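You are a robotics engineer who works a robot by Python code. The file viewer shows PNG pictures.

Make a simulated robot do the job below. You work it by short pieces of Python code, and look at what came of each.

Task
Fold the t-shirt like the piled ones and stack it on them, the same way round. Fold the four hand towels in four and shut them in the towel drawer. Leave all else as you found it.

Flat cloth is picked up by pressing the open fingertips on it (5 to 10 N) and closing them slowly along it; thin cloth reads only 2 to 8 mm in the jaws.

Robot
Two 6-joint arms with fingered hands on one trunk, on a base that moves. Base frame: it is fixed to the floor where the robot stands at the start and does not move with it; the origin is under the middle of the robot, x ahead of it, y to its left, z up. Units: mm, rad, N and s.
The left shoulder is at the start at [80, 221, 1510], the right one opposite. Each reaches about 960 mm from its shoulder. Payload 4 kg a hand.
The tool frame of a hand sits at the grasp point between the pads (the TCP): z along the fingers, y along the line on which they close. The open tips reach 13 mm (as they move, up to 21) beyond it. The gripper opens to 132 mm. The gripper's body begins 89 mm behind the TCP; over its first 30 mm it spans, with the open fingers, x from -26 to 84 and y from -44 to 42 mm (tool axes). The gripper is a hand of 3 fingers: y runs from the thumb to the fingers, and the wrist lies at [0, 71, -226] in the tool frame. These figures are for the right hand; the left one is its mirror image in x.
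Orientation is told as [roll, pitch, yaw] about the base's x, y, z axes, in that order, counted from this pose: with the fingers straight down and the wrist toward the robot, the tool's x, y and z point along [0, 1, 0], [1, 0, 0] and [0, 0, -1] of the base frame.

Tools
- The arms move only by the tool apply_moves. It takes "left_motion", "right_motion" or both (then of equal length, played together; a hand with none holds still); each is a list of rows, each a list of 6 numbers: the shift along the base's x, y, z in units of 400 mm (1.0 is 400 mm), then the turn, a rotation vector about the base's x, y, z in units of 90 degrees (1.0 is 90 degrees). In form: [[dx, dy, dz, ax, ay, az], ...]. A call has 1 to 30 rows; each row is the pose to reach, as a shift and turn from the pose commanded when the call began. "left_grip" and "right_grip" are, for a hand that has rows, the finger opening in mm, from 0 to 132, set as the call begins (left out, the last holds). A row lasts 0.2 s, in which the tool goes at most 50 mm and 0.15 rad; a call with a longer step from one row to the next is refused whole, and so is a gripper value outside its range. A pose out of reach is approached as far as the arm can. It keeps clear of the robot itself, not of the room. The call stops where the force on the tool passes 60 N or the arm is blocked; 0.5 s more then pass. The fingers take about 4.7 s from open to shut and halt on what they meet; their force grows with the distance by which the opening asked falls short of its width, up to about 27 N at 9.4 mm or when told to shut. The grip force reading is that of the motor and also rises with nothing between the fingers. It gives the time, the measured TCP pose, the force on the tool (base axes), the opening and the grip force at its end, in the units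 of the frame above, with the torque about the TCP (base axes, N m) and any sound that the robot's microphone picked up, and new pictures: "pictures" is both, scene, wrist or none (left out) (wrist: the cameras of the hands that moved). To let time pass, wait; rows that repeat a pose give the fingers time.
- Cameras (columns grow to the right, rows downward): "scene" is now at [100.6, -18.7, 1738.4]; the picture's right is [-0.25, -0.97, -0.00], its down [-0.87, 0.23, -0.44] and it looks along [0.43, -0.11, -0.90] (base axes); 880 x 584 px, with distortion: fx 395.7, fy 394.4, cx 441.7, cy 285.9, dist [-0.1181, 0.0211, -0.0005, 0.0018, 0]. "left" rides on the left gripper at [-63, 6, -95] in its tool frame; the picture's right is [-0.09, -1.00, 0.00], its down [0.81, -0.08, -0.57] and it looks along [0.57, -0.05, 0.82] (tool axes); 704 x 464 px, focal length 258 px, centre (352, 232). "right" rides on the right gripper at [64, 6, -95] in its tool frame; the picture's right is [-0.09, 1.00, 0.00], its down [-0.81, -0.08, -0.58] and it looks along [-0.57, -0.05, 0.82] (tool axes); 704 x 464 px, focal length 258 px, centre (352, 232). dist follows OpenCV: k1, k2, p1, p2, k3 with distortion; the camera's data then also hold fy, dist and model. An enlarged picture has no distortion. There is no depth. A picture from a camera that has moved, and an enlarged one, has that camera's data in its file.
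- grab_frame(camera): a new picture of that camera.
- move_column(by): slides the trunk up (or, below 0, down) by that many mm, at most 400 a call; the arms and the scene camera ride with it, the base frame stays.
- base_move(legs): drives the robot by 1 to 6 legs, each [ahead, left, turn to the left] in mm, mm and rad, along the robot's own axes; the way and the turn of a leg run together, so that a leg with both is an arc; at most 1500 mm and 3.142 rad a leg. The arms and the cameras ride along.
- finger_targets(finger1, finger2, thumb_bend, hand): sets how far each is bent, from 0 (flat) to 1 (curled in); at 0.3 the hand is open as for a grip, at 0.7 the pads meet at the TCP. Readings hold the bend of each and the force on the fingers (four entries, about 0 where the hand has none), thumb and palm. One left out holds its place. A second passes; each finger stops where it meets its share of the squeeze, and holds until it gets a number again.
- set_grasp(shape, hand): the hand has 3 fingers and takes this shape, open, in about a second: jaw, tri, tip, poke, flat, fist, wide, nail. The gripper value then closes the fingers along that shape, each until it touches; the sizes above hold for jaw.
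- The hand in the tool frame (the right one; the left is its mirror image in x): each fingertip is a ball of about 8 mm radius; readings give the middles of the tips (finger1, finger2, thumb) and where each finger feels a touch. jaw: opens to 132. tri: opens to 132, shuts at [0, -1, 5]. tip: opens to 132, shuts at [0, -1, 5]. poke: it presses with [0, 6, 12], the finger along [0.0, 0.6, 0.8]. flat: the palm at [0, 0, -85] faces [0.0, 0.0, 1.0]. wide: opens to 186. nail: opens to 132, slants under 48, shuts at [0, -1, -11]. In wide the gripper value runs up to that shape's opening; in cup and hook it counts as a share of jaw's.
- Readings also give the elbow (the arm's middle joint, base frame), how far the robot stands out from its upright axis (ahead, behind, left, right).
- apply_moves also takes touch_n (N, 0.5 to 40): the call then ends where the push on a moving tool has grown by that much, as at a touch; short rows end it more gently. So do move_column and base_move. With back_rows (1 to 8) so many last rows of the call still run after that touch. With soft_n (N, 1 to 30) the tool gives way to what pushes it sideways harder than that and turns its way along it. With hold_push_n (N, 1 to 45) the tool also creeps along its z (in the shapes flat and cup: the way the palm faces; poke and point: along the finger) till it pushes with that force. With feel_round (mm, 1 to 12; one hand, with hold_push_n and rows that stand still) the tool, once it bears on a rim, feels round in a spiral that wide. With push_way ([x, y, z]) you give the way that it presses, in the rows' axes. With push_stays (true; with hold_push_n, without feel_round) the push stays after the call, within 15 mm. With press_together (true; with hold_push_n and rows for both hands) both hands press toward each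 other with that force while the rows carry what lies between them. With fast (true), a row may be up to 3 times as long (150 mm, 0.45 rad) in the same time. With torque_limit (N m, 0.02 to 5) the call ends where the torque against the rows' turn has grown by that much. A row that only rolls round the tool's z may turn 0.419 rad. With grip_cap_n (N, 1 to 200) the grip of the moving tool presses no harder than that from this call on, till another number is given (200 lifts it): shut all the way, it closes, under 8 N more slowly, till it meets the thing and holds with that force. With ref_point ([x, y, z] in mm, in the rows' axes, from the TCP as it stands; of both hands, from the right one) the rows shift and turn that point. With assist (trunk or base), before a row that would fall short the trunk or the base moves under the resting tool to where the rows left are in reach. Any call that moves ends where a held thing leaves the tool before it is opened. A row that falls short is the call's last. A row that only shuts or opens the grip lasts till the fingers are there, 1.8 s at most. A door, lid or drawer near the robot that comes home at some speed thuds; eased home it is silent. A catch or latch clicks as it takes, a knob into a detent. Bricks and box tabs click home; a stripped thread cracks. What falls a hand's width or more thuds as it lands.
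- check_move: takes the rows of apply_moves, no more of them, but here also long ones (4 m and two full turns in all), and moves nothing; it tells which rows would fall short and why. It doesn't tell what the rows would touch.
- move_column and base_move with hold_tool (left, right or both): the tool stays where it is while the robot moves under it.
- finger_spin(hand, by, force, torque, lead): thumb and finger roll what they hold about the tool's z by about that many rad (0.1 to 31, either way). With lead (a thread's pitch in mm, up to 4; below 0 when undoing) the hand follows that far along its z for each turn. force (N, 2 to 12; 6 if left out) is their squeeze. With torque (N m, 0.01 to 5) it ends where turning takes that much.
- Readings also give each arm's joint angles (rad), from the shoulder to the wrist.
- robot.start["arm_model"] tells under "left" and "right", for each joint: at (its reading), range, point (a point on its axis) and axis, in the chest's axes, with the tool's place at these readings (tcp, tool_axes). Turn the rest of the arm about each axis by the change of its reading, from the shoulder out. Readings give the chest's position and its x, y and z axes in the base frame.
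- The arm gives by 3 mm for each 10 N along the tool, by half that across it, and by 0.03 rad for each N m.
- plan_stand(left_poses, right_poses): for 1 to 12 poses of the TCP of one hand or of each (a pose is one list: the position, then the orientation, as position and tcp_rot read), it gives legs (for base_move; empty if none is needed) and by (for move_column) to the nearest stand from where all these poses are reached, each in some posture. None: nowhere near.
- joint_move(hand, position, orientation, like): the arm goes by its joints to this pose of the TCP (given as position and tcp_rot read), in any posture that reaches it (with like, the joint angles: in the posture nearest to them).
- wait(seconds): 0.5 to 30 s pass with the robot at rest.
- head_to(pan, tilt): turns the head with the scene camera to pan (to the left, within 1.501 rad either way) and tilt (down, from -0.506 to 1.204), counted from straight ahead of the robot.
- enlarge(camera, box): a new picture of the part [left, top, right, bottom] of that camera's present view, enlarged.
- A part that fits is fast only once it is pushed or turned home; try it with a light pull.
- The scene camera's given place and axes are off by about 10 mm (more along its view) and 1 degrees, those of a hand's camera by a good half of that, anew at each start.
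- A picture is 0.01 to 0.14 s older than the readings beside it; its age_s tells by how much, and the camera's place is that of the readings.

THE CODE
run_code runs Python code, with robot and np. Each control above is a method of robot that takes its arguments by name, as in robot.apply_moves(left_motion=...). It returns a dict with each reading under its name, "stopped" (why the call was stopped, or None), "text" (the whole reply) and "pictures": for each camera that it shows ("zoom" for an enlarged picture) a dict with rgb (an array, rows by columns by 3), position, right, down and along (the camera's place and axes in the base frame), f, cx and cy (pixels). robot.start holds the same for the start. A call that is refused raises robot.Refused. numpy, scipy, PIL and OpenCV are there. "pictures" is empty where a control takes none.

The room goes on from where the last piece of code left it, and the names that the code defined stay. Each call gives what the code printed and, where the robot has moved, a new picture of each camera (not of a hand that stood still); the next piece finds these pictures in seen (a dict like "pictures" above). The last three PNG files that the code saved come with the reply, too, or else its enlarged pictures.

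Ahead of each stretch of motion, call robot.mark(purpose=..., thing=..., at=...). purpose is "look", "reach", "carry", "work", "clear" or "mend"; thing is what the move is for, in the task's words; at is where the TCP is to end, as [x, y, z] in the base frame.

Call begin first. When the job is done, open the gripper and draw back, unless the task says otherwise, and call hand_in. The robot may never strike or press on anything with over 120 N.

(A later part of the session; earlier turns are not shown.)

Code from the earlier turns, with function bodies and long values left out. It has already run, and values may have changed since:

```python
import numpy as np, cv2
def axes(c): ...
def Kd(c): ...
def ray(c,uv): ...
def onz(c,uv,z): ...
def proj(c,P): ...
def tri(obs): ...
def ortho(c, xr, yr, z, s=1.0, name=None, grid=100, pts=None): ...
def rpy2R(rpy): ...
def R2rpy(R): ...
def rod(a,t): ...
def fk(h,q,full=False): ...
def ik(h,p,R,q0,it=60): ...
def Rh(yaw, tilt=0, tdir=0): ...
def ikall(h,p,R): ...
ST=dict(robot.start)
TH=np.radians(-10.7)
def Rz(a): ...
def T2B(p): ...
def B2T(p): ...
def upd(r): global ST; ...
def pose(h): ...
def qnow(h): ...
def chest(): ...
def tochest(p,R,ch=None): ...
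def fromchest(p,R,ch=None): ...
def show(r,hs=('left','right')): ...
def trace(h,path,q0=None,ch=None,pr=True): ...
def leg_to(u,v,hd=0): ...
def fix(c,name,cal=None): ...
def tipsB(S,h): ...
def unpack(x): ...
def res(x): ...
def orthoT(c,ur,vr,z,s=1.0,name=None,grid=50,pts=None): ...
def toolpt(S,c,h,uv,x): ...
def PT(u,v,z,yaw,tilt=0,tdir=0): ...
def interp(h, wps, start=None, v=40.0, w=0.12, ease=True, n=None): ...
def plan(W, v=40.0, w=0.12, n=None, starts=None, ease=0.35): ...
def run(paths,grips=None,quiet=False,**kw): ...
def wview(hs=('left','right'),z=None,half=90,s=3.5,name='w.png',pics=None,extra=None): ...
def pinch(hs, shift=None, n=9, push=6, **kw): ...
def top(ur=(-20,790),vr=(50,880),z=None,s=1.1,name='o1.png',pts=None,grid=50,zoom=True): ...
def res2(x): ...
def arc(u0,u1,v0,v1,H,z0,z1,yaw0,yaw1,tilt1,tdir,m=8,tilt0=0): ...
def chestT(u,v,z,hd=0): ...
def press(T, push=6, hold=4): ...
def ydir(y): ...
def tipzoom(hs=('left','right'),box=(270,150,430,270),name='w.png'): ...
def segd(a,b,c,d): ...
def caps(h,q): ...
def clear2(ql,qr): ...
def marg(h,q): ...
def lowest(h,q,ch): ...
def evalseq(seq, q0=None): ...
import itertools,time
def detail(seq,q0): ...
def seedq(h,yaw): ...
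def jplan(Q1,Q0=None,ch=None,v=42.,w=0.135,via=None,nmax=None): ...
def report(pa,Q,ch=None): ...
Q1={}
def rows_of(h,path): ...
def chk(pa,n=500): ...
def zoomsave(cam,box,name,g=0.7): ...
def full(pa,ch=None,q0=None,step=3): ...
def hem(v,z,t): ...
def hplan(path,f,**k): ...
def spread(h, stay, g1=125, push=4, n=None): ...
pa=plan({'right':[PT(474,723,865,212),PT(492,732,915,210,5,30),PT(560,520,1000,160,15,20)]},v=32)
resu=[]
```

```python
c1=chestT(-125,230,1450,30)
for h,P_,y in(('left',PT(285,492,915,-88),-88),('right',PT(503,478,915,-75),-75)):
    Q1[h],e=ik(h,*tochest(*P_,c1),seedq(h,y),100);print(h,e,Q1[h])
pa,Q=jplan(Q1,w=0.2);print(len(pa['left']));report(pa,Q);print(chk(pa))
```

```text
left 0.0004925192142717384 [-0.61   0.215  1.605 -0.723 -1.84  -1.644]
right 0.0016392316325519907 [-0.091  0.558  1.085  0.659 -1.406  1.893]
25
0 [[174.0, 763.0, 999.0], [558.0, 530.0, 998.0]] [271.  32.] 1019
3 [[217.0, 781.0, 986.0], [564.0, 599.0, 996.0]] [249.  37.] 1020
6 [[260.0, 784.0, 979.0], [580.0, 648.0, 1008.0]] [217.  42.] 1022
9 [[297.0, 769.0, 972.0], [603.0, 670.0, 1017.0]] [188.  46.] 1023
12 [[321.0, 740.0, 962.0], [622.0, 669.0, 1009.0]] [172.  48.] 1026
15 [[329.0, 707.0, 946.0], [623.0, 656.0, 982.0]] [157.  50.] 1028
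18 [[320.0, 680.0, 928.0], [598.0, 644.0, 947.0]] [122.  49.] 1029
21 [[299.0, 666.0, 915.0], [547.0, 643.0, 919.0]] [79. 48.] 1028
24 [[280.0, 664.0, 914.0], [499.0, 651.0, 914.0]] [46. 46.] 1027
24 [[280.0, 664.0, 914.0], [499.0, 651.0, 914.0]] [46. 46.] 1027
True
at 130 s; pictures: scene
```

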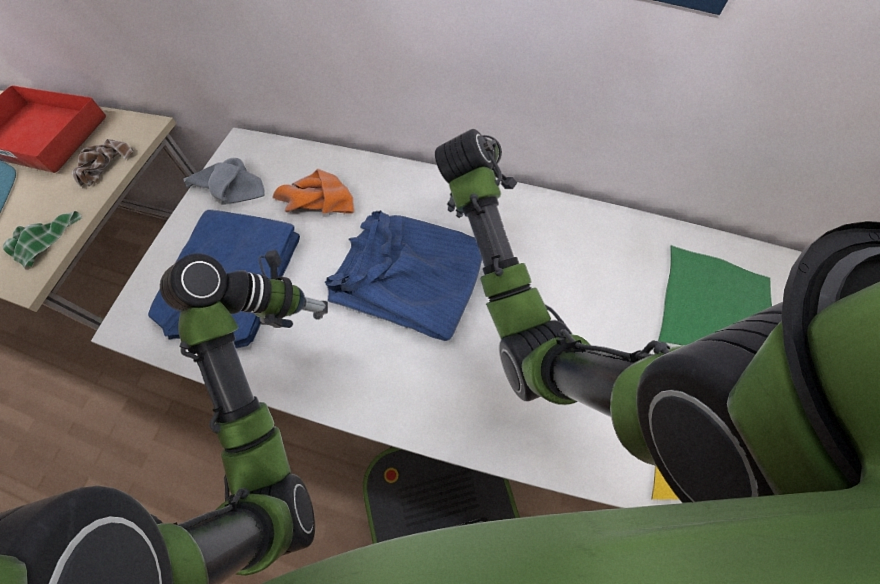

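```python
robot.mark(purpose='reach',thing='folded t-shirt, fold edge',at=T2B([503,478,860]).tolist())
r=run(pa,{'left':36,'right':36},fast=True)
if r['stopped'] is None:
    r=upd(robot.base_move(legs=[leg_to(-125,230,30)]));show(r)
```

```text
t 135.2 stopped: None
left T [280.5 664.3 913.8] rot [ -0.1   0.  -98.8] F [-0.2, 0.5, 0.2] gap 35.1 gf 0.1 ff [0.0, 0.0, 0.1, 0.1, 0.0, 0.0] q [-0.61  0.21  1.62 -0.73 -1.84 -1.65]
right T [498.9 650.1 913.3] rot [ -0.1  -0.1 -85.4] F [0.6, -0.5, 0.1] gap 35.9 gf 0.1 ff [0.1, 0.0, 0.0, 0.1, 0.0, 0.0] q [-0.09  0.55  1.11  0.66 -1.41  1.9 ]
robot T [-132.  396.] hd 30.2 chest z 1450.0
t 137.4 stopped: None
left T [287.6 501.6 913.7] rot [ -0.1   0.  -99.1] F [0.0, 0.1, -0.3] gap 35.1 gf 0.0 ff [0.1, 0.0, 0.0, 0.1, 0.0, 0.0] q [-0.61  0.21  1.62 -0.73 -1.84 -1.65]
right T [506.1 486.6 913.2] rot [  0.   -0.1 -85.7] F [0.1, -0.1, -0.2] gap 35.9 gf 0.1 ff [0.0, 0.0, 0.0, 0.0, 0.0, 0.0] q [-0.09  0.55  1.11  0.66 -1.41  1.9 ]
robot T [-123.  238.] hd 29.8 chest z 1450.0
at 137 s; pictures: scene, right, left
```

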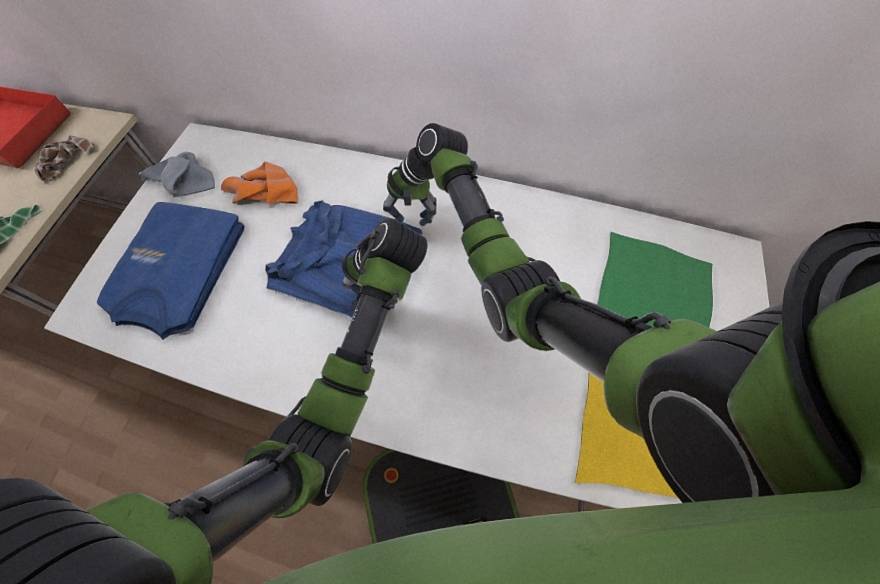

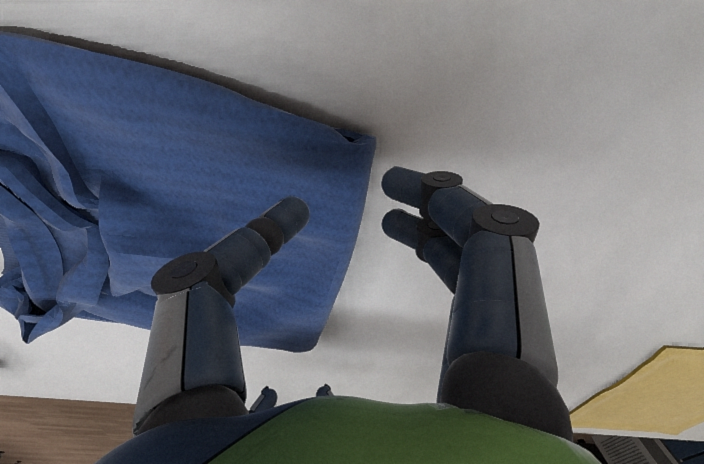

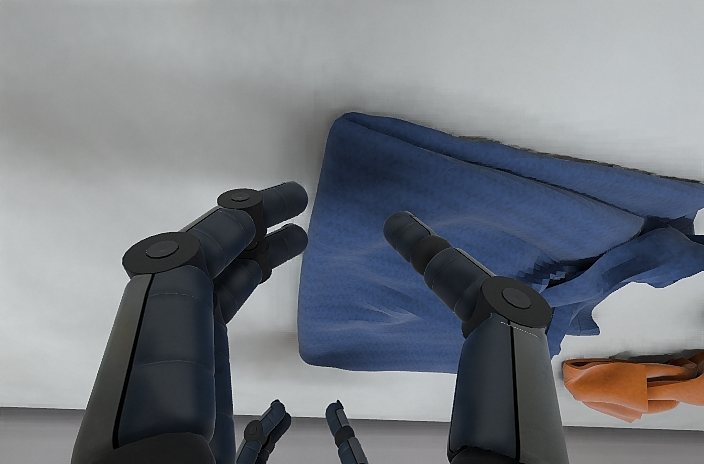

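```python
wview(z=828,half=80,s=4)
```

```text
left tips [[276.5, 475.0, 909.2], [300.6, 475.8, 907.3], [286.5, 528.6, 909.6]]
right tips [[524.0, 463.5, 908.0], [501.7, 457.9, 909.3], [498.3, 512.6, 908.3]]
at 137 s; pictures: w.png
```

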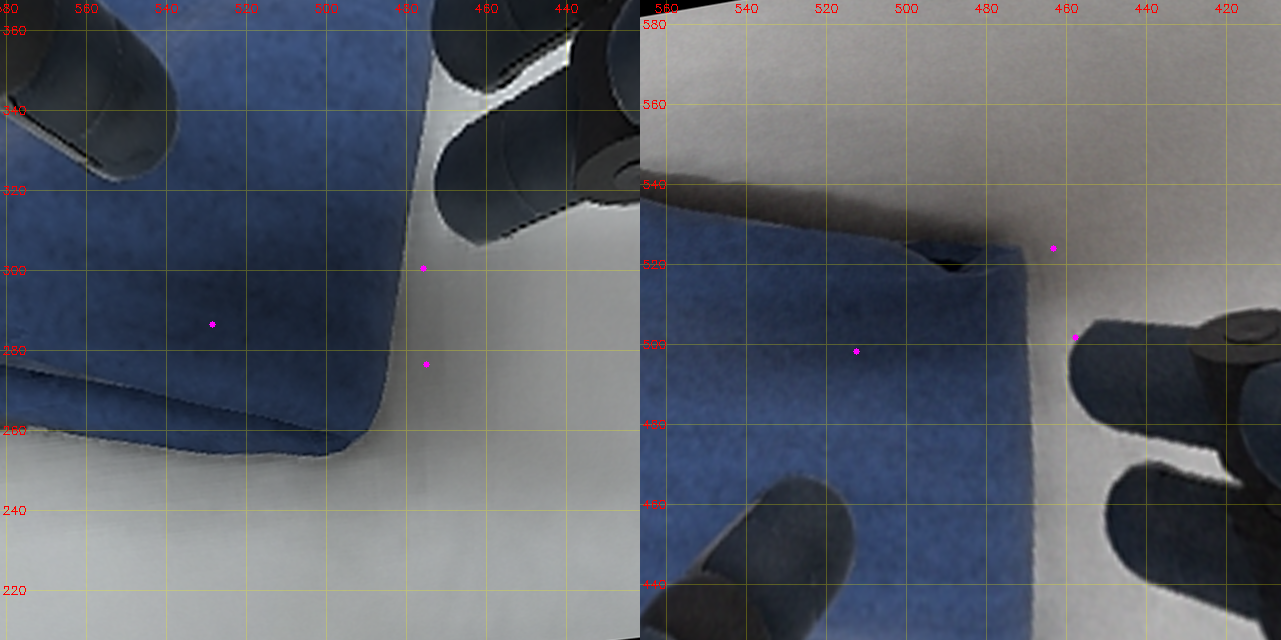

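```python
def press(T,push=6,hold=4,lean=1.5):
    pa=plan({h:[PT(u,v,z,y,lean,y)] for h,(u,v,z,y) in T.items()},v=12,w=0.06)
    pa={h:p+[p[-1]]*hold for h,p in pa.items()}
    return run(pa,hold_push_n=push)
pa=plan({'left':[PT(283,498,862,-92,-2,-92)],'right':[PT(500,485,862,-80,-2,-80)]},v=25);full(pa)
r=run(pa)
r=press({'left':(283,498,848,-92),'right':(500,485,848,-80)},push=7,hold=6,lean=-2)
robot.mark(purpose='work',thing='pinch the folded t-shirt at its fold edge',at=T2B([497,502,840]).tolist())
r=pinch(['left','right'],{'left':-17*ydir(-92),'right':-17*ydir(-80)},n=10,push=7)
tipzoom(box=(240,120,470,290))
```

```text
left worst err 0.0 min margin 0.21 max dq 0.05 end q [-0.64  0.18  1.49 -0.74 -1.7  -1.58]
right worst err 0.0 min margin 0.65 max dq 0.06 end q [-0.09  0.52  0.99  0.7  -1.24  1.86]
clear [45.] trunk 38.0
t 139.1 stopped: None
left T [282.9 497.7 862.3] rot [   0.     2.2 -102.7] F [-0.2, 0.1, 0.5] gap 35.1 gf 0.0 ff [0.0, 0.1, 0.0, 0.0, 0.0, 0.0] q [-0.64  0.18  1.5  -0.74 -1.7  -1.58]
right T [500.1 484.1 862.2] rot [  0.2   2.  -90.7] F [0.2, -0.3, 0.2] gap 35.9 gf 0.1 ff [0.0, 0.0, 0.0, 0.0, 0.0, 0.0] q [-0.09  0.51  1.01  0.7  -1.24  1.87]
robot T [-123.  238.] hd 29.8 chest z 1450.0
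t 141.1 stopped: None
left T [282.8 497.3 841. ] rot [   0.1    2.  -102.6] F [-1.2, 0.3, 6.1] gap 35.8 gf 0.0 ff [0.0, 0.0, 0.0, 0.1, 0.0, 0.1] q [-0.64  0.18  1.44 -0.73 -1.66 -1.54]
right T [499.3 486.8 839.4] rot [ -0.3   2.3 -90.6] F [-0.6, -0.7, 6.4] gap 36.9 gf 0.1 ff [0.1, 0.0, 0.1, 0.0, 0.0, 0.0] q [-0.09  0.55  0.88  0.72 -1.18  1.81]
robot T [-123.  238.] hd 29.8 chest z 1450.1
t 143.7 stopped: None
left T [284.1 514.2 841.5] rot [   0.2    1.8 -102.6] F [0.4, -0.9, 4.7] gap 4.7 gf 26.9 ff [0.1, 0.0, 0.0, 0.1, 0.1, 0.0] q [-0.6   0.18  1.44 -0.73 -1.63 -1.57]
right T [496.6 502.8 840.1] rot [ -0.3   2.1 -90.7] F [0.2, -1.5, 5.1] gap 4.1 gf 26.5 ff [0.0, 0.1, 0.1, 0.2, 0.2, 0.0] q [-0.12  0.57  0.84  0.72 -1.15  1.82]
robot T [-123.  238.] hd 29.8 chest z 1450.0
at 144 s; pictures: scene, right, left, w.png
```

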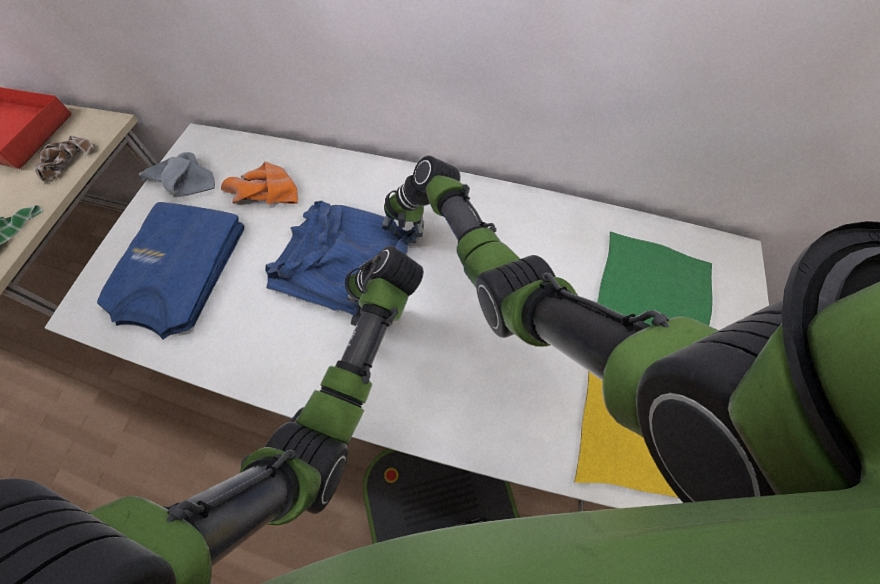

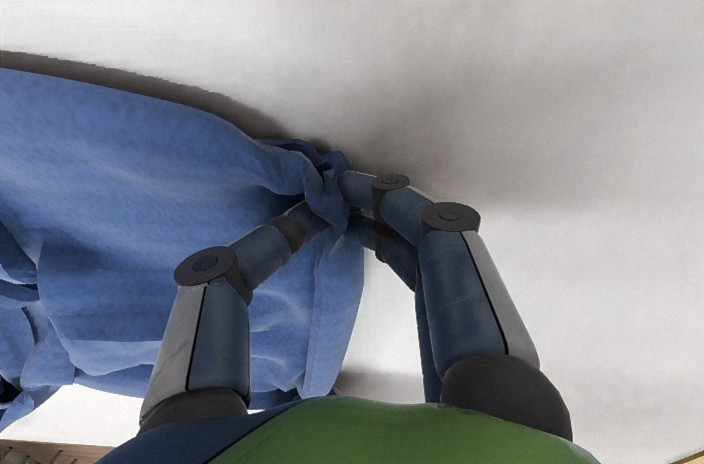

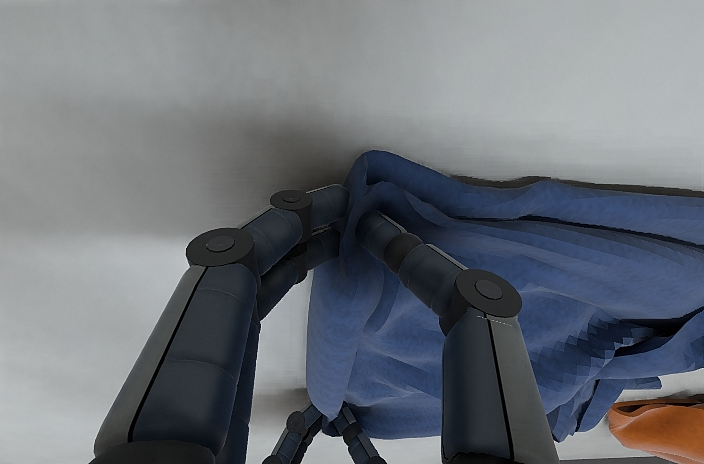

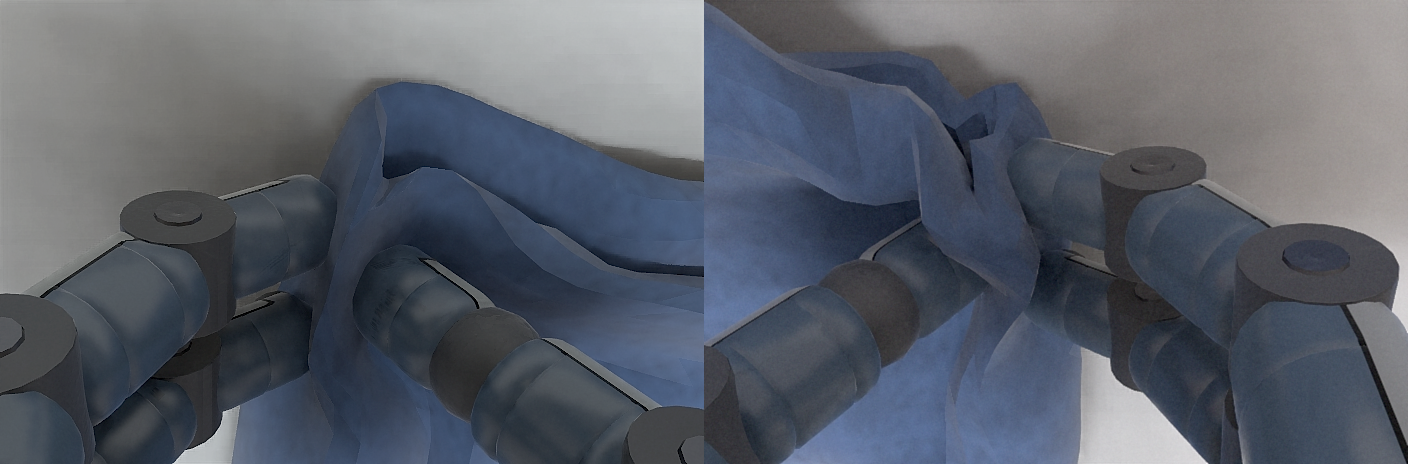

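```python
SEP=215.
def pair(u,v,z,psi,tl=0,tr=0,tilt=0,tdir=None,sep=None,tilt_r=None,tdir_r=None):
    d=ydir(psi)*(sep or SEP)/2;td=psi+90 if tdir is None else tdir
    return {'left':PT(u-d[0],v-d[1],z,psi-89+tl,tilt,td),'right':PT(u+d[0],v+d[1],z,psi-77+tr,tilt if tilt_r is None else tilt_r,td if tdir_r is None else tdir_r)}
path=[(388,530,885,-3,0,0,3,60),(365,575,990,-8,0,0,15,50),(335,600,1110,-20,3,3,25,45)]
pa=hplan(path,pair,v=32);q=full(pa);print(len(pa['left']),chk(pa))
cc=chest();cu=(cc[0]+[0,0,138],cc[1]);st={h:(pa[h][-1][0]+[0,0,138],pa[h][-1][1]) for h in pa}
x,y,a=ST['robot x, y, heading'];pr=B2T([x,y,0])[:2];hd=np.degrees(a-TH)
M=pr+305*ydir(hd)+68*ydir(hd+90);print(M)
path=[(240,530,1250,-40,10,12,28,35),(M[0],M[1],1250,hd-90,19,24,28,hd)]
pb=hplan(path,pair,v=32,starts=st);q2=full(pb,cu,q);print(len(pb['left']))
```

```text
left worst err 0.0 min margin 0.25 max dq 0.09 end q [-0.41  0.03  2.32 -0.87 -1.56 -2.25]
right worst err 0.0 min margin 0.57 max dq 0.11 end q [-0.31  0.37  1.86  0.42 -1.24  2.44]
clear [ 52.  66.  94. 116.] trunk 26.0
12 True
[107.787 448.676]
left worst err 128.7 min margin 0.0 max dq 0.08 end q [-0.85 -0.8   2.57 -0.98 -1.37 -2.03]
right worst err 101.8 min margin 0.0 max dq 0.11 end q [-1.07 -0.47  2.57 -0.56 -1.29  3.  ]
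clear [115. 116. 107.  98.  95.] trunk 5.0
13
at 144 s; pictures: scene
```

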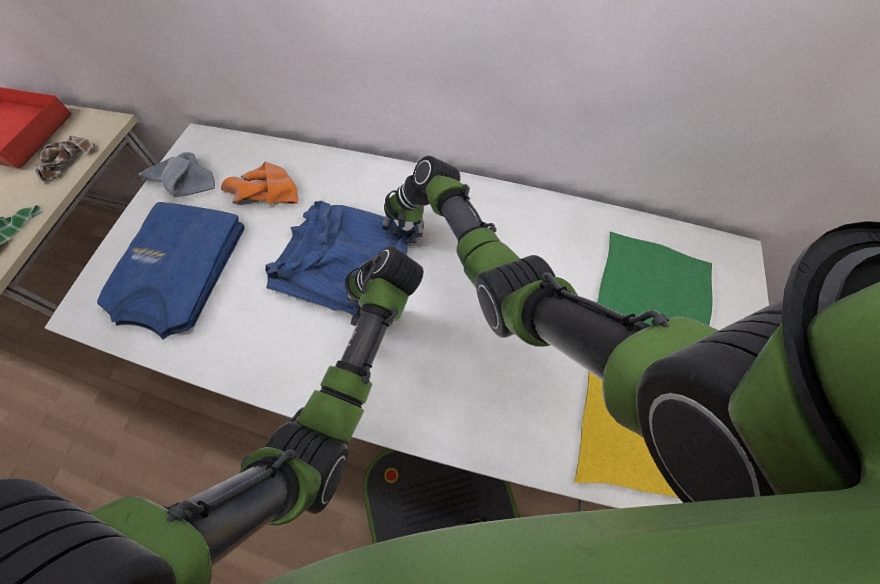

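```python
c1=chestT(0,0,1588,0)
for x in(330,360,390,420,450):
    s=''
    for t in(0,8,16,24):
        o_,q_=evalseq([(c1,pair(x,68,1245,-90,19,28,t,0))],{'left':seedq('left',-160),'right':seedq('right',-140)})
        s+=f' t{t}: e{o_[0,0]:.0f} m{o_[0,1]:.2f} tr{o_[0,3]:.0f} |'
    print(x,s)
for cz in(1588,1480,1400):
  c1=chestT(0,0,cz,0)
  for x,z in((480,1150),(560,1050),(600,950),(560,890),(620,890),(680,890)):
    s=''
    for t in(0,15,30,40):
        o_,q_=evalseq([(c1,pair(x,68,z,-90,19,28,t,180))],{'left':seedq('left',-160),'right':seedq('right',-140)})
        s+=f' back{t}: e{o_[0,0]:.0f} m{o_[0,1]:.2f} |'
    print(cz,x,z,s)
```

```text
330  t0: e51 m0.00 tr5 | t8: e79 m0.00 tr3 | t16: e103 m0.00 tr5 | t24: e112 m0.00 tr4 |
360  t0: e23 m0.00 tr13 | t8: e50 m0.00 tr4 | t16: e72 m0.00 tr2 | t24: e85 m0.00 tr4 |
390  t0: e0 m0.00 tr24 | t8: e20 m0.00 tr9 | t16: e41 m0.00 tr2 | t24: e55 m0.00 tr1 |
420  t0: e0 m0.03 tr38 | t8: e0 m0.03 tr19 | t16: e10 m0.00 tr5 | t24: e24 m0.00 tr1 |
450  t0: e0 m0.06 tr54 | t8: e0 m0.10 tr32 | t16: e0 m0.05 tr13 | t24: e0 m0.02 tr2 |
1588 480 1150  back0: e0 m0.15 | back15: e0 m0.08 | back30: e0 m0.02 | back40: e16 m0.00 |
1588 560 1050  back0: e0 m0.29 | back15: e0 m0.25 | back30: e0 m0.22 | back40: e0 m0.22 |
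1588 600 950  back0: e0 m0.45 | back15: e0 m0.40 | back30: e18 m-0.32 | back40: e55 m-0.32 |
1588 560 890  back0: e0 m0.50 | back15: e0 m0.45 | back30: e23 m-0.32 | back40: e60 m-0.32 |
1588 620 890  back0: e0 m0.41 | back15: e19 m-0.32 | back30: e68 m-0.32 | back40: e104 m-0.32 |
1588 680 890  back0: e29 m-0.32 | back15: e66 m-0.32 | back30: e115 m-0.32 | back40: e151 m-0.32 |
1480 480 1150  back0: e0 m0.08 | back15: e25 m0.00 | back30: e77 m0.00 | back40: e103 m0.00 |
1480 560 1050  back0: e0 m0.21 | back15: e0 m0.15 | back30: e0 m0.10 | back40: e0 m0.07 |
1480 600 950  back0: e0 m0.32 | back15: e0 m0.28 | back30: e0 m0.26 | back40: e0 m0.03 |
1480 560 890  back0: e0 m0.34 | back15: e0 m0.30 | back30: e0 m0.28 | back40: e0 m0.14 |
1480 620 890  back0: e0 m0.41 | back15: e0 m0.36 | back30: e5 m-0.10 | back40: e46 m-0.32 |
1480 680 890  back0: e0 m0.47 | back15: e0 m-0.04 | back30: e58 m-0.32 | back40: e96 m-0.32 |
1400 480 1150  back0: e33 m0.00 | back15: e96 m0.00 | back30: e144 m0.00 | back40: e169 m0.00 |
1400 560 1050  back0: e0 m0.16 | back15: e0 m0.08 | back30: e16 m0.00 | back40: e37 m0.00 |
1400 600 950  back0: e0 m0.26 | back15: e0 m0.20 | back30: e0 m0.17 | back40: e0 m0.17 |
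1400 560 890  back0: e0 m0.27 | back15: e0 m0.22 | back30: e0 m0.18 | back40: e0 m0.18 |
1400 620 890  back0: e0 m0.32 | back15: e0 m0.28 | back30: e0 m0.26 | back40: e52 m-0.09 |
1400 680 890  back0: e0 m0.37 | back15: e0 m0.32 | back30: e24 m-0.32 | back40: e63 m-0.32 |
at 144 s; pictures: none, as the robot has not moved
```

```python
robot.mark(purpose='carry',thing='folded t-shirt',at=T2B([85,950,1248]).tolist())
path=[(388,530,885,-3,0,0,2,60),(365,575,990,-8,0,0,8,50),(335,600,1110,-22,4,5,10,45)]
pa=hplan(path,pair,v=30);q=full(pa)
M=pr+435*ydir(hd)+68*ydir(hd+90)
st={h:(pa[h][-1][0]+[0,0,136],pa[h][-1][1]) for h in pa}
path2=[(270,560,1246,-42,12,16,8,35),(M[0],M[1],1246,hd-90,19,28,5,hd)]
pb=hplan(path2,pair,v=22,w=0.08,starts=st);q2=full(pb,cu,q)
if chk(pa):
    r=run(pa)
    if r['stopped'] is None and min(r['left_finger_gap'],r['right_finger_gap'])>1.5:
        r=upd(robot.move_column(by=136));show(r)
        pb=hplan(path2,pair,v=22,w=0.08)
        if chk(pb): r=run(pb)
zc=zoomsave('scene',(200,100,480,380),'z3.png',0.6)
```

```text
left worst err 0.0 min margin 0.22 max dq 0.09 end q [-0.31  0.19  2.23 -0.7  -1.79 -2.43]
right worst err 0.0 min margin 0.46 max dq 0.09 end q [-0.3   0.52  1.71  0.41 -1.49  2.55]
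clear [ 53.  64.  89. 115. 117.] trunk 38.0
left worst err 0.2 min margin 0.09 max dq 0.04 end q [-0.26  0.02  2.48 -0.4  -1.79 -2.76]
right worst err 0.2 min margin 0.08 max dq 0.07 end q [-0.44  0.1   2.39  0.15 -1.73  2.93]
clear [116. 115. 115. 113.] trunk 33.0
t 147.0 stopped: None
left T [ 234.3  641.9 1106.6] rot [   4.5    9.  -117.2] F [-0.4, 0.8, -1.4] gap 5.0 gf 26.9 ff [0.0, 0.0, 0.0, 0.1, 0.1, 0.1] q [-0.31  0.18  2.24 -0.71 -1.79 -2.44]
right T [ 434.2  560.6 1106.9] rot [   6.4    7.6 -104.3] F [-0.4, 0.3, -0.9] gap 3.9 gf 26.8 ff [0.0, 0.1, 0.0, 0.1, 0.0, 0.0] q [-0.3   0.51  1.72  0.41 -1.49  2.55]
robot T [-123.  238.] hd 29.8 chest z 1450.0
t 149.1 stopped: None
left T [ 234.2  641.4 1242.2] rot [   4.4    9.  -117.2] F [0.0, 0.5, -1.0] gap 5.0 gf 27.4 ff [0.0, 0.1, 0.0, 0.1, 0.0, 0.0] q [-0.31  0.18  2.24 -0.71 -1.79 -2.43]
right T [ 433.5  560.2 1242.5] rot [   6.4    7.6 -104.3] F [-0.3, 0.0, -0.8] gap 3.9 gf 27.0 ff [0.0, 0.0, 0.0, 0.0, 0.1, 0.0] q [-0.3   0.51  1.72  0.41 -1.49  2.55]
robot T [-123.  238.] hd 29.8 chest z 1585.8
t 152.5 stopped: None
left T [ 167.2  607.2 1247.4] rot [   1.8    4.6 -141. ] F [0.3, 0.6, -0.7] gap 5.0 gf 26.6 ff [0.0, 0.0, 0.1, 0.0, 0.1, 0.0] q [-0.26  0.02  2.49 -0.4  -1.8  -2.77]
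right T [ 274.5  420.  1246.4] rot [   3.4    3.3 -119.7] F [0.1, 0.5, -0.8] gap 3.9 gf 27.0 ff [0.0, 0.0, 0.1, 0.0, 0.0, 0.1] q [-0.44  0.1   2.4   0.14 -1.75  2.93]
robot T [-123.  238.] hd 29.8 chest z 1585.7
at 153 s; pictures: scene, right, left, z3.png
```

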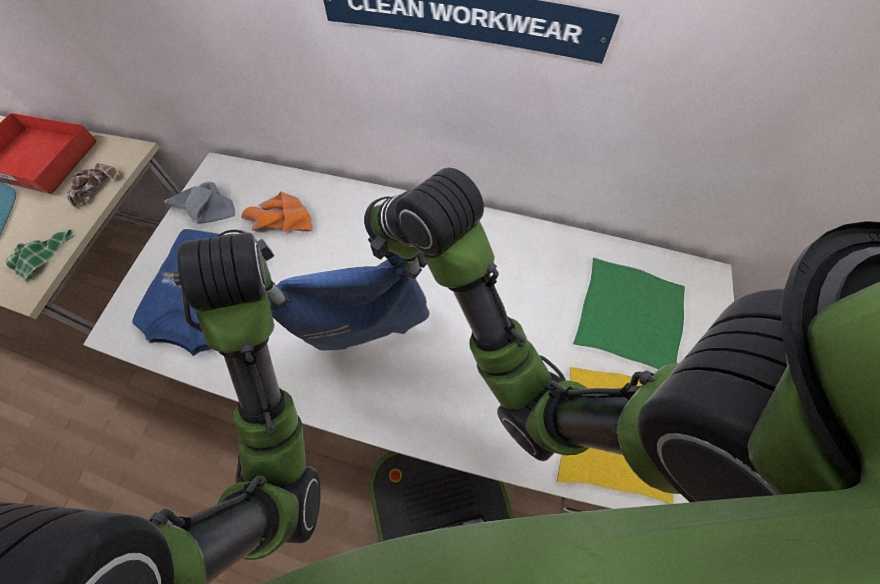

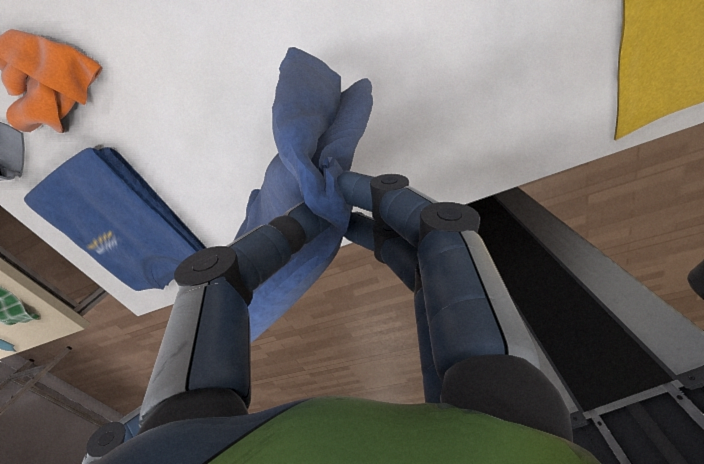

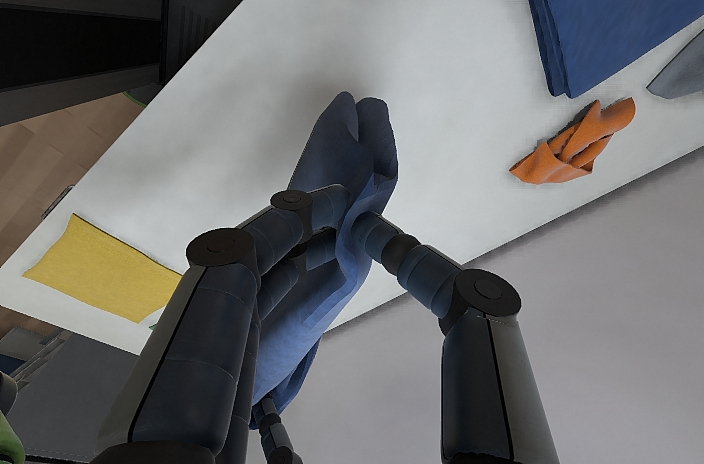

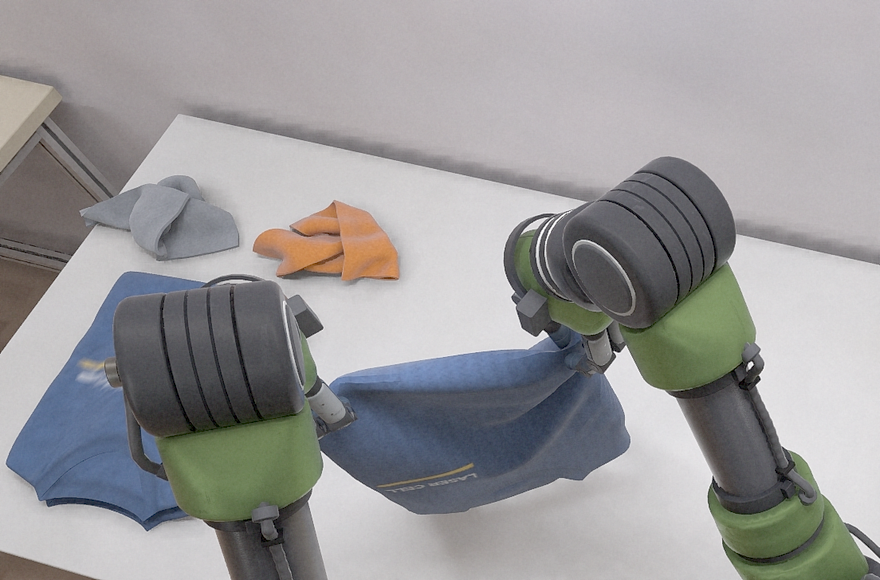

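```python
za=zoomsave('right',(200,30,420,260),'z1.png',0.6)
zb=zoomsave('left',(240,70,440,260),'z2.png',0.6)
zc=zoomsave('scene',(265,245,440,365),'z3.png',0.6)
```

```text
at 154 s; pictures: z1.png, z2.png, z3.png
```

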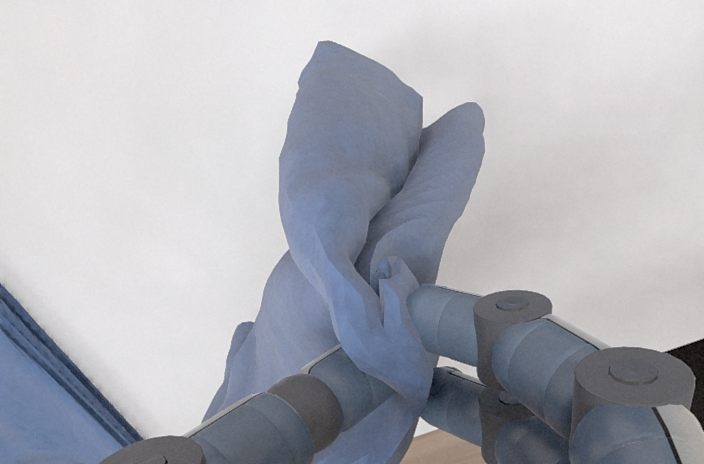

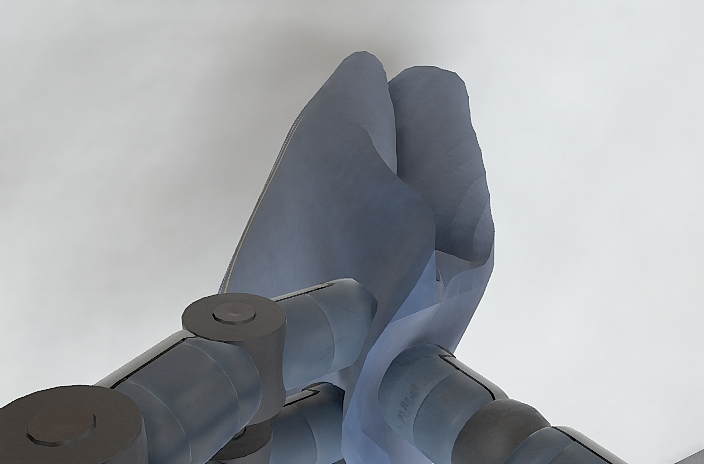

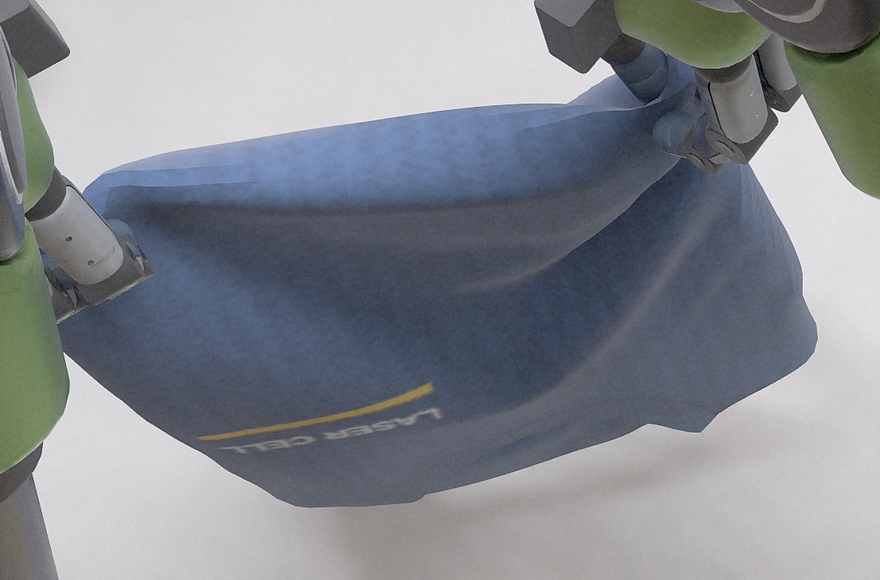

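```python
def onplane(c,uv,P0,n):
    v=ray(c,uv);o=np.array(c['position'],float);return o+v*(((P0-o)@n)/(v@n))[:,None]
pl,_=pose('left');prr,_=pose('right');n_=np.cross(prr-pl,[0,0,1]);n_/=np.linalg.norm(n_)
print(B2T(onplane(zc,[(700,432),(815,355),(420,500),(300,506)],pl,n_)).round())
r=upd(robot.base_move(legs=[leg_to(-345,992,0)]));show(r)
zc=zoomsave('scene',(230,170,480,400),'z3.png',0.6)
```

```text
[[265. 437. 897.]
 [296. 382. 965.]
 [192. 564. 899.]
 [166. 609. 933.]]
t 158.3 stopped: None
left T [  85.1 1164.7 1247.7] rot [   1.7    4.6 -170.2] F [0.3, 0.4, -0.8] gap 4.8 gf 27.8 ff [0.0, 0.0, 0.0, 0.0, 0.0, 0.0] q [-0.26  0.02  2.49 -0.4  -1.8  -2.77]
right T [  87.8  949.8 1246.7] rot [   3.4    3.4 -148.9] F [-0.1, 0.5, -0.4] gap 3.7 gf 27.2 ff [0.1, 0.0, 0.0, 0.0, 0.0, 0.0] q [-0.44  0.11  2.4   0.14 -1.75  2.93]
robot T [-350.  992.] hd 0.6 chest z 1585.7
at 158 s; pictures: scene, right, left, z3.png
```

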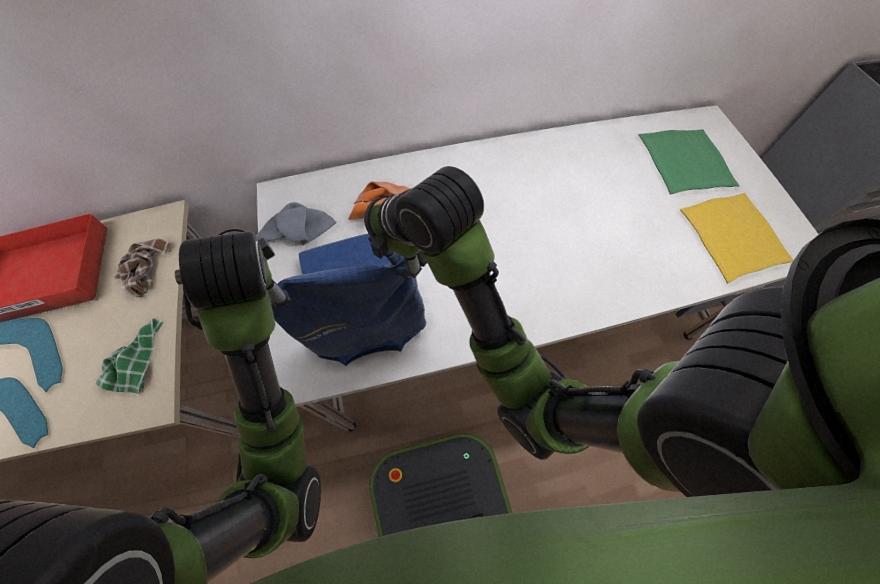

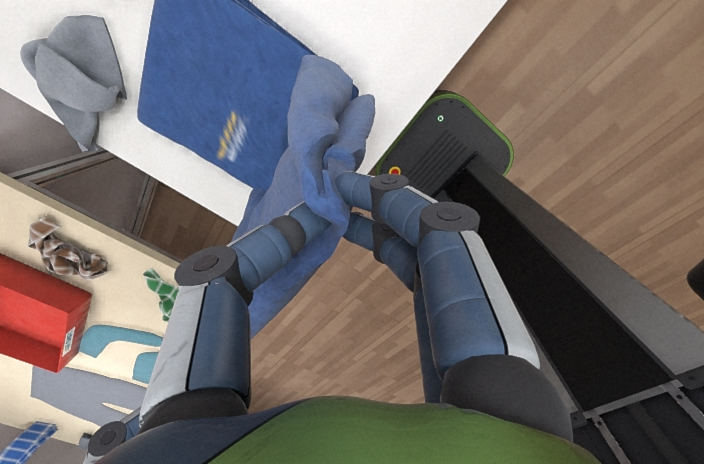

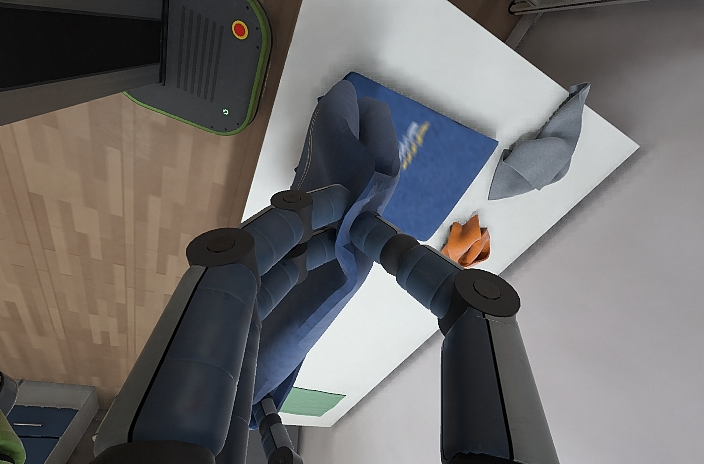

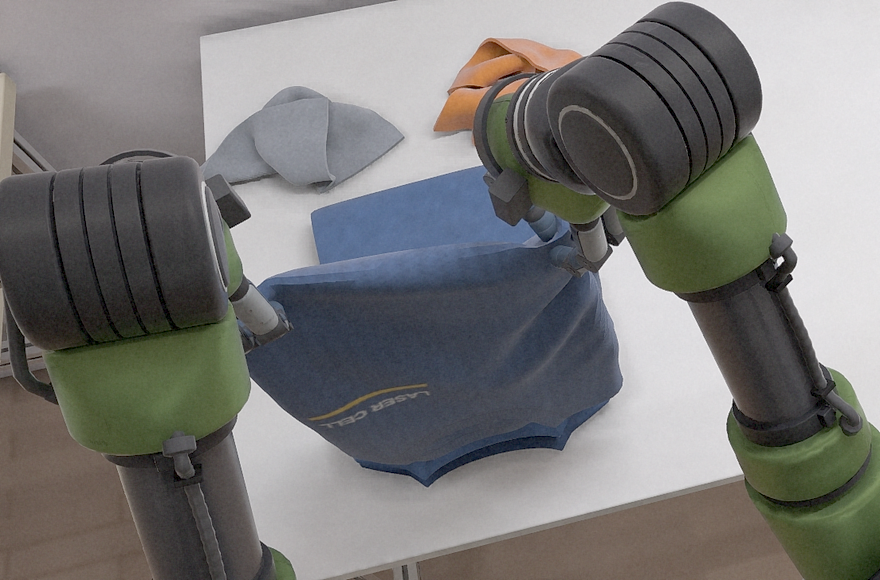

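```python
cr=fix(seen['right'],'right');cl=fix(seen['left'],'left')
P,e=tri([(zc,np.array([622.,385])),(cr,np.array([371.,97]))]);print(B2T(P).round(),e)
pl,_=pose('left');prr,_=pose('right');n_=np.cross(prr-pl,[0,0,1]);n_/=np.linalg.norm(n_)
print(B2T(onplane(zc,[(622,385),(555,425),(420,462),(355,460),(245,375)],pl,n_)).round())
print('pile',B2T(onz(zc,[(430,487),(563,440)],842)).round(),B2T(onz(zc,[(312,210)],858)).round())
print('pile r',B2T(onz(cr,[(139,119)],858)).round(),'l',B2T(onz(cl,[(498,141),(350,71),(417,240)],856)).round())
zc2=zoomsave('scene',(310,290,435,375),'z3.png',0.5)
za=zoomsave('right',(230,30,400,240),'z1.png',0.6)
zb=zoomsave('left',(270,50,440,240),'z2.png',0.5)
```

```text
[ 95. 921. 925.] [np.float64(4.268795761596839), np.float64(3.115322202001614)]
[[  88.  917.  940.]
 [  87.  991.  873.]
 [  86. 1133.  864.]
 [  85. 1185.  916.]
 [  85. 1200. 1152.]]
pile [[  64. 1131.  842.]
 [  80.  987.  842.]] [[ 421. 1215.  858.]]
pile r [[ 415. 1217.  858.]] l [[ 420. 1223.  856.]
 [ 105. 1204.  856.]
 [ 411.  952.  856.]]
at 161 s; pictures: z3.png, z1.png, z2.png
```

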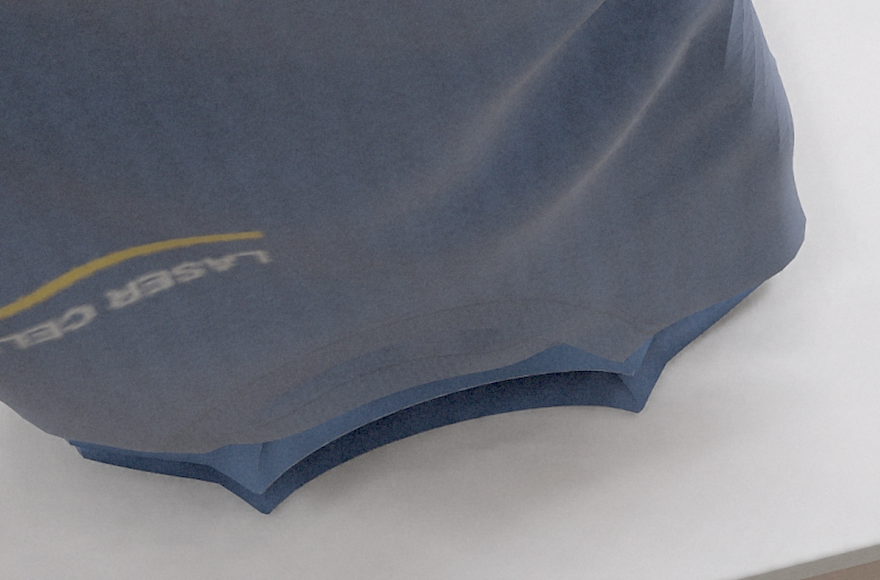

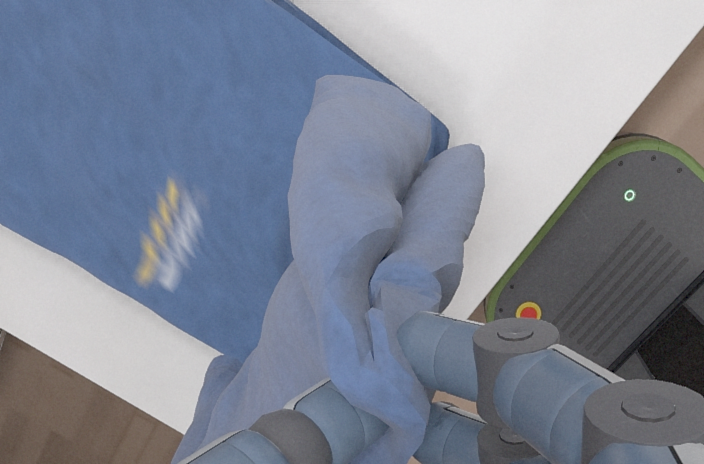

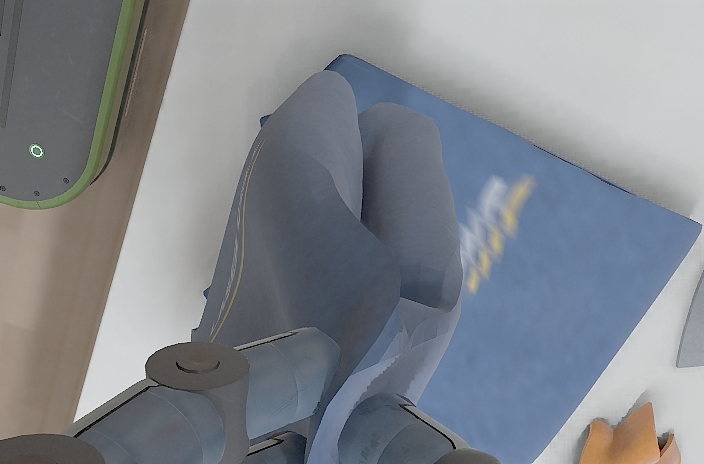

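```python
def lay(u,v,z,t,sep=218): return pair(u,v,z,-88,17,24,t,180,sep)
robot.mark(purpose='carry',thing='folded t-shirt onto the pile',at=T2B([425,970,888]).tolist())
pa=hplan([(72,1058,1222,-4),(98,1060,1202,-3),(142,1062,1178,0),(205,1066,1126,2),(285,1071,1046,4)],lay,v=22)
full(pa)
if chk(pa): r=run(pa)
zc=zoomsave('scene',(260,170,460,390),'z3.png',0.55)
```

```text
left worst err 0.0 min margin 0.07 max dq 0.08 end q [-0.12  0.35  1.42 -0.3  -1.21 -2.67]
right worst err 0.0 min margin 0.04 max dq 0.08 end q [-0.27  0.44  1.27  0.3  -1.14  2.71]
clear [113. 115. 115. 115. 115. 115.] trunk 18.0
t 165.8 stopped: None
left T [ 281.1 1181.4 1045.4] rot [  -1.5   -3.6 -170.6] F [-0.3, 0.1, 0.3] gap 5.0 gf 27.0 ff [0.1, 0.0, 0.0, 0.0, 0.1, 0.0] q [-0.12  0.33  1.44 -0.3  -1.21 -2.67]
right T [ 288.5  962.8 1045.6] rot [  -2.5   -3.  -151.5] F [0.0, 0.3, -0.2] gap 3.7 gf 27.3 ff [0.1, 0.1, 0.0, 0.0, 0.0, 0.0] q [-0.27  0.43  1.3   0.3  -1.14  2.72]
robot T [-350.  992.] hd 0.6 chest z 1585.7
at 166 s; pictures: scene, right, left, z3.png
```

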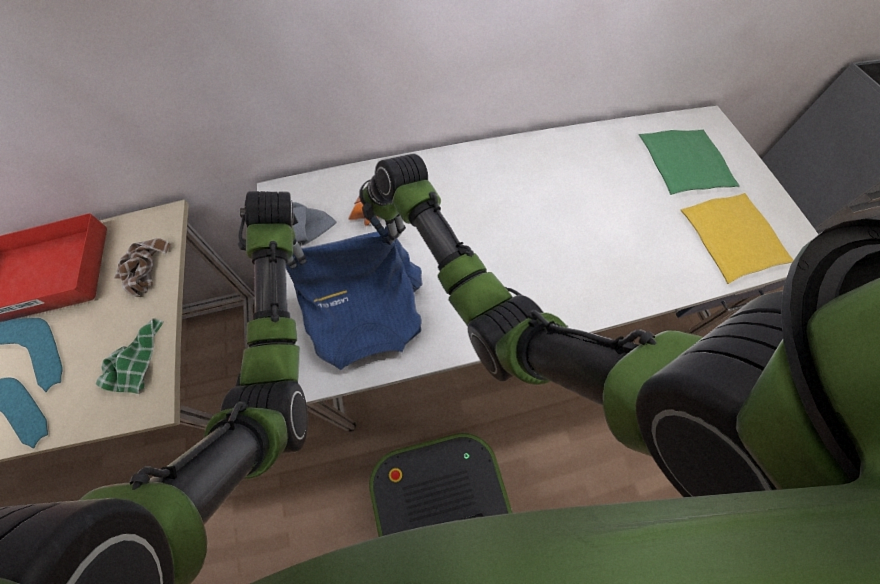

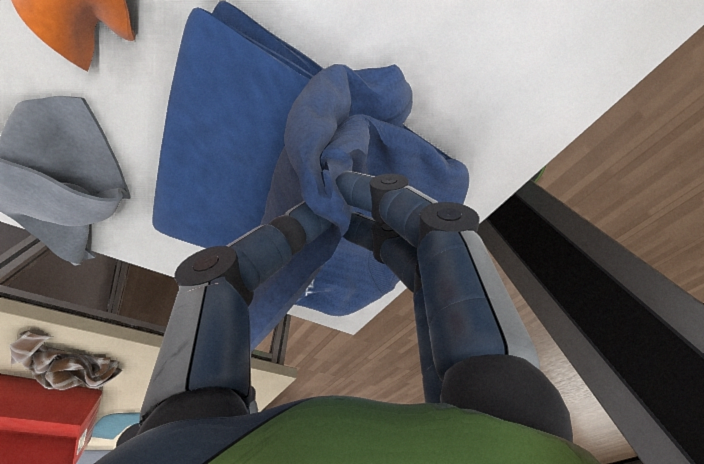

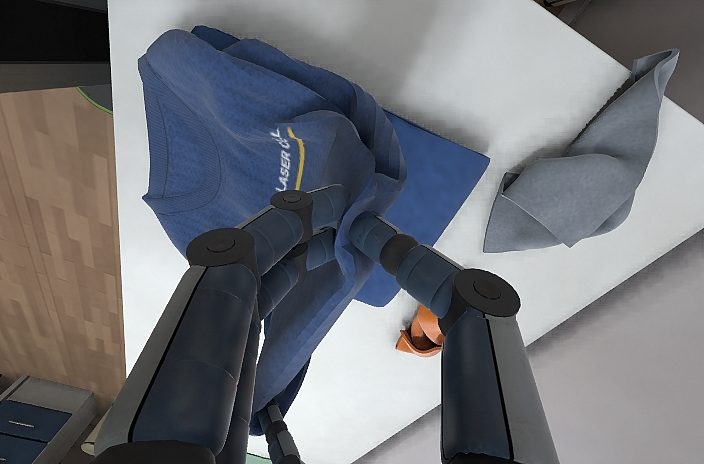

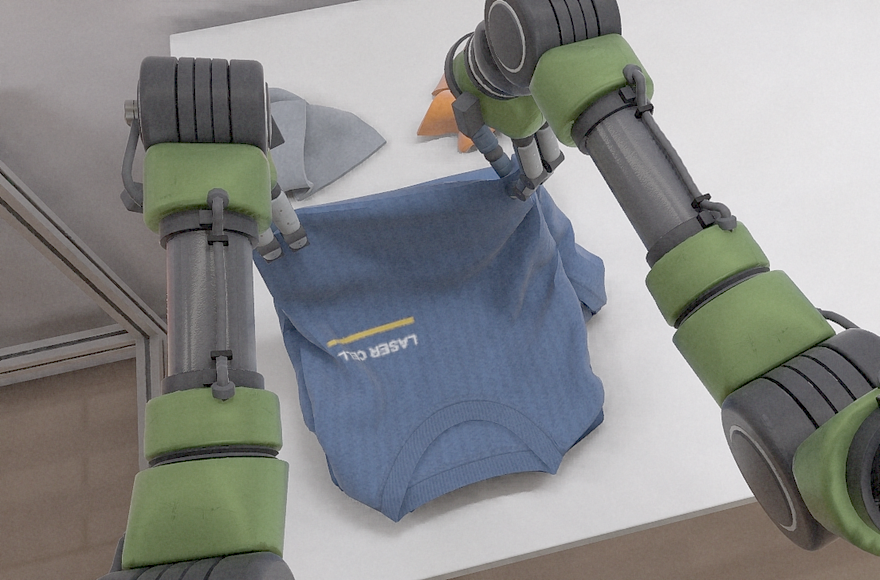

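```python
za=zoomsave('right',(230,20,500,260),'z1.png',0.55)
zb=zoomsave('left',(120,0,440,240),'z2.png',0.55)
zc=zoomsave('scene',(365,235,445,345),'z3.png',0.5)
```

```text
at 166 s; pictures: z1.png, z2.png, z3.png
```

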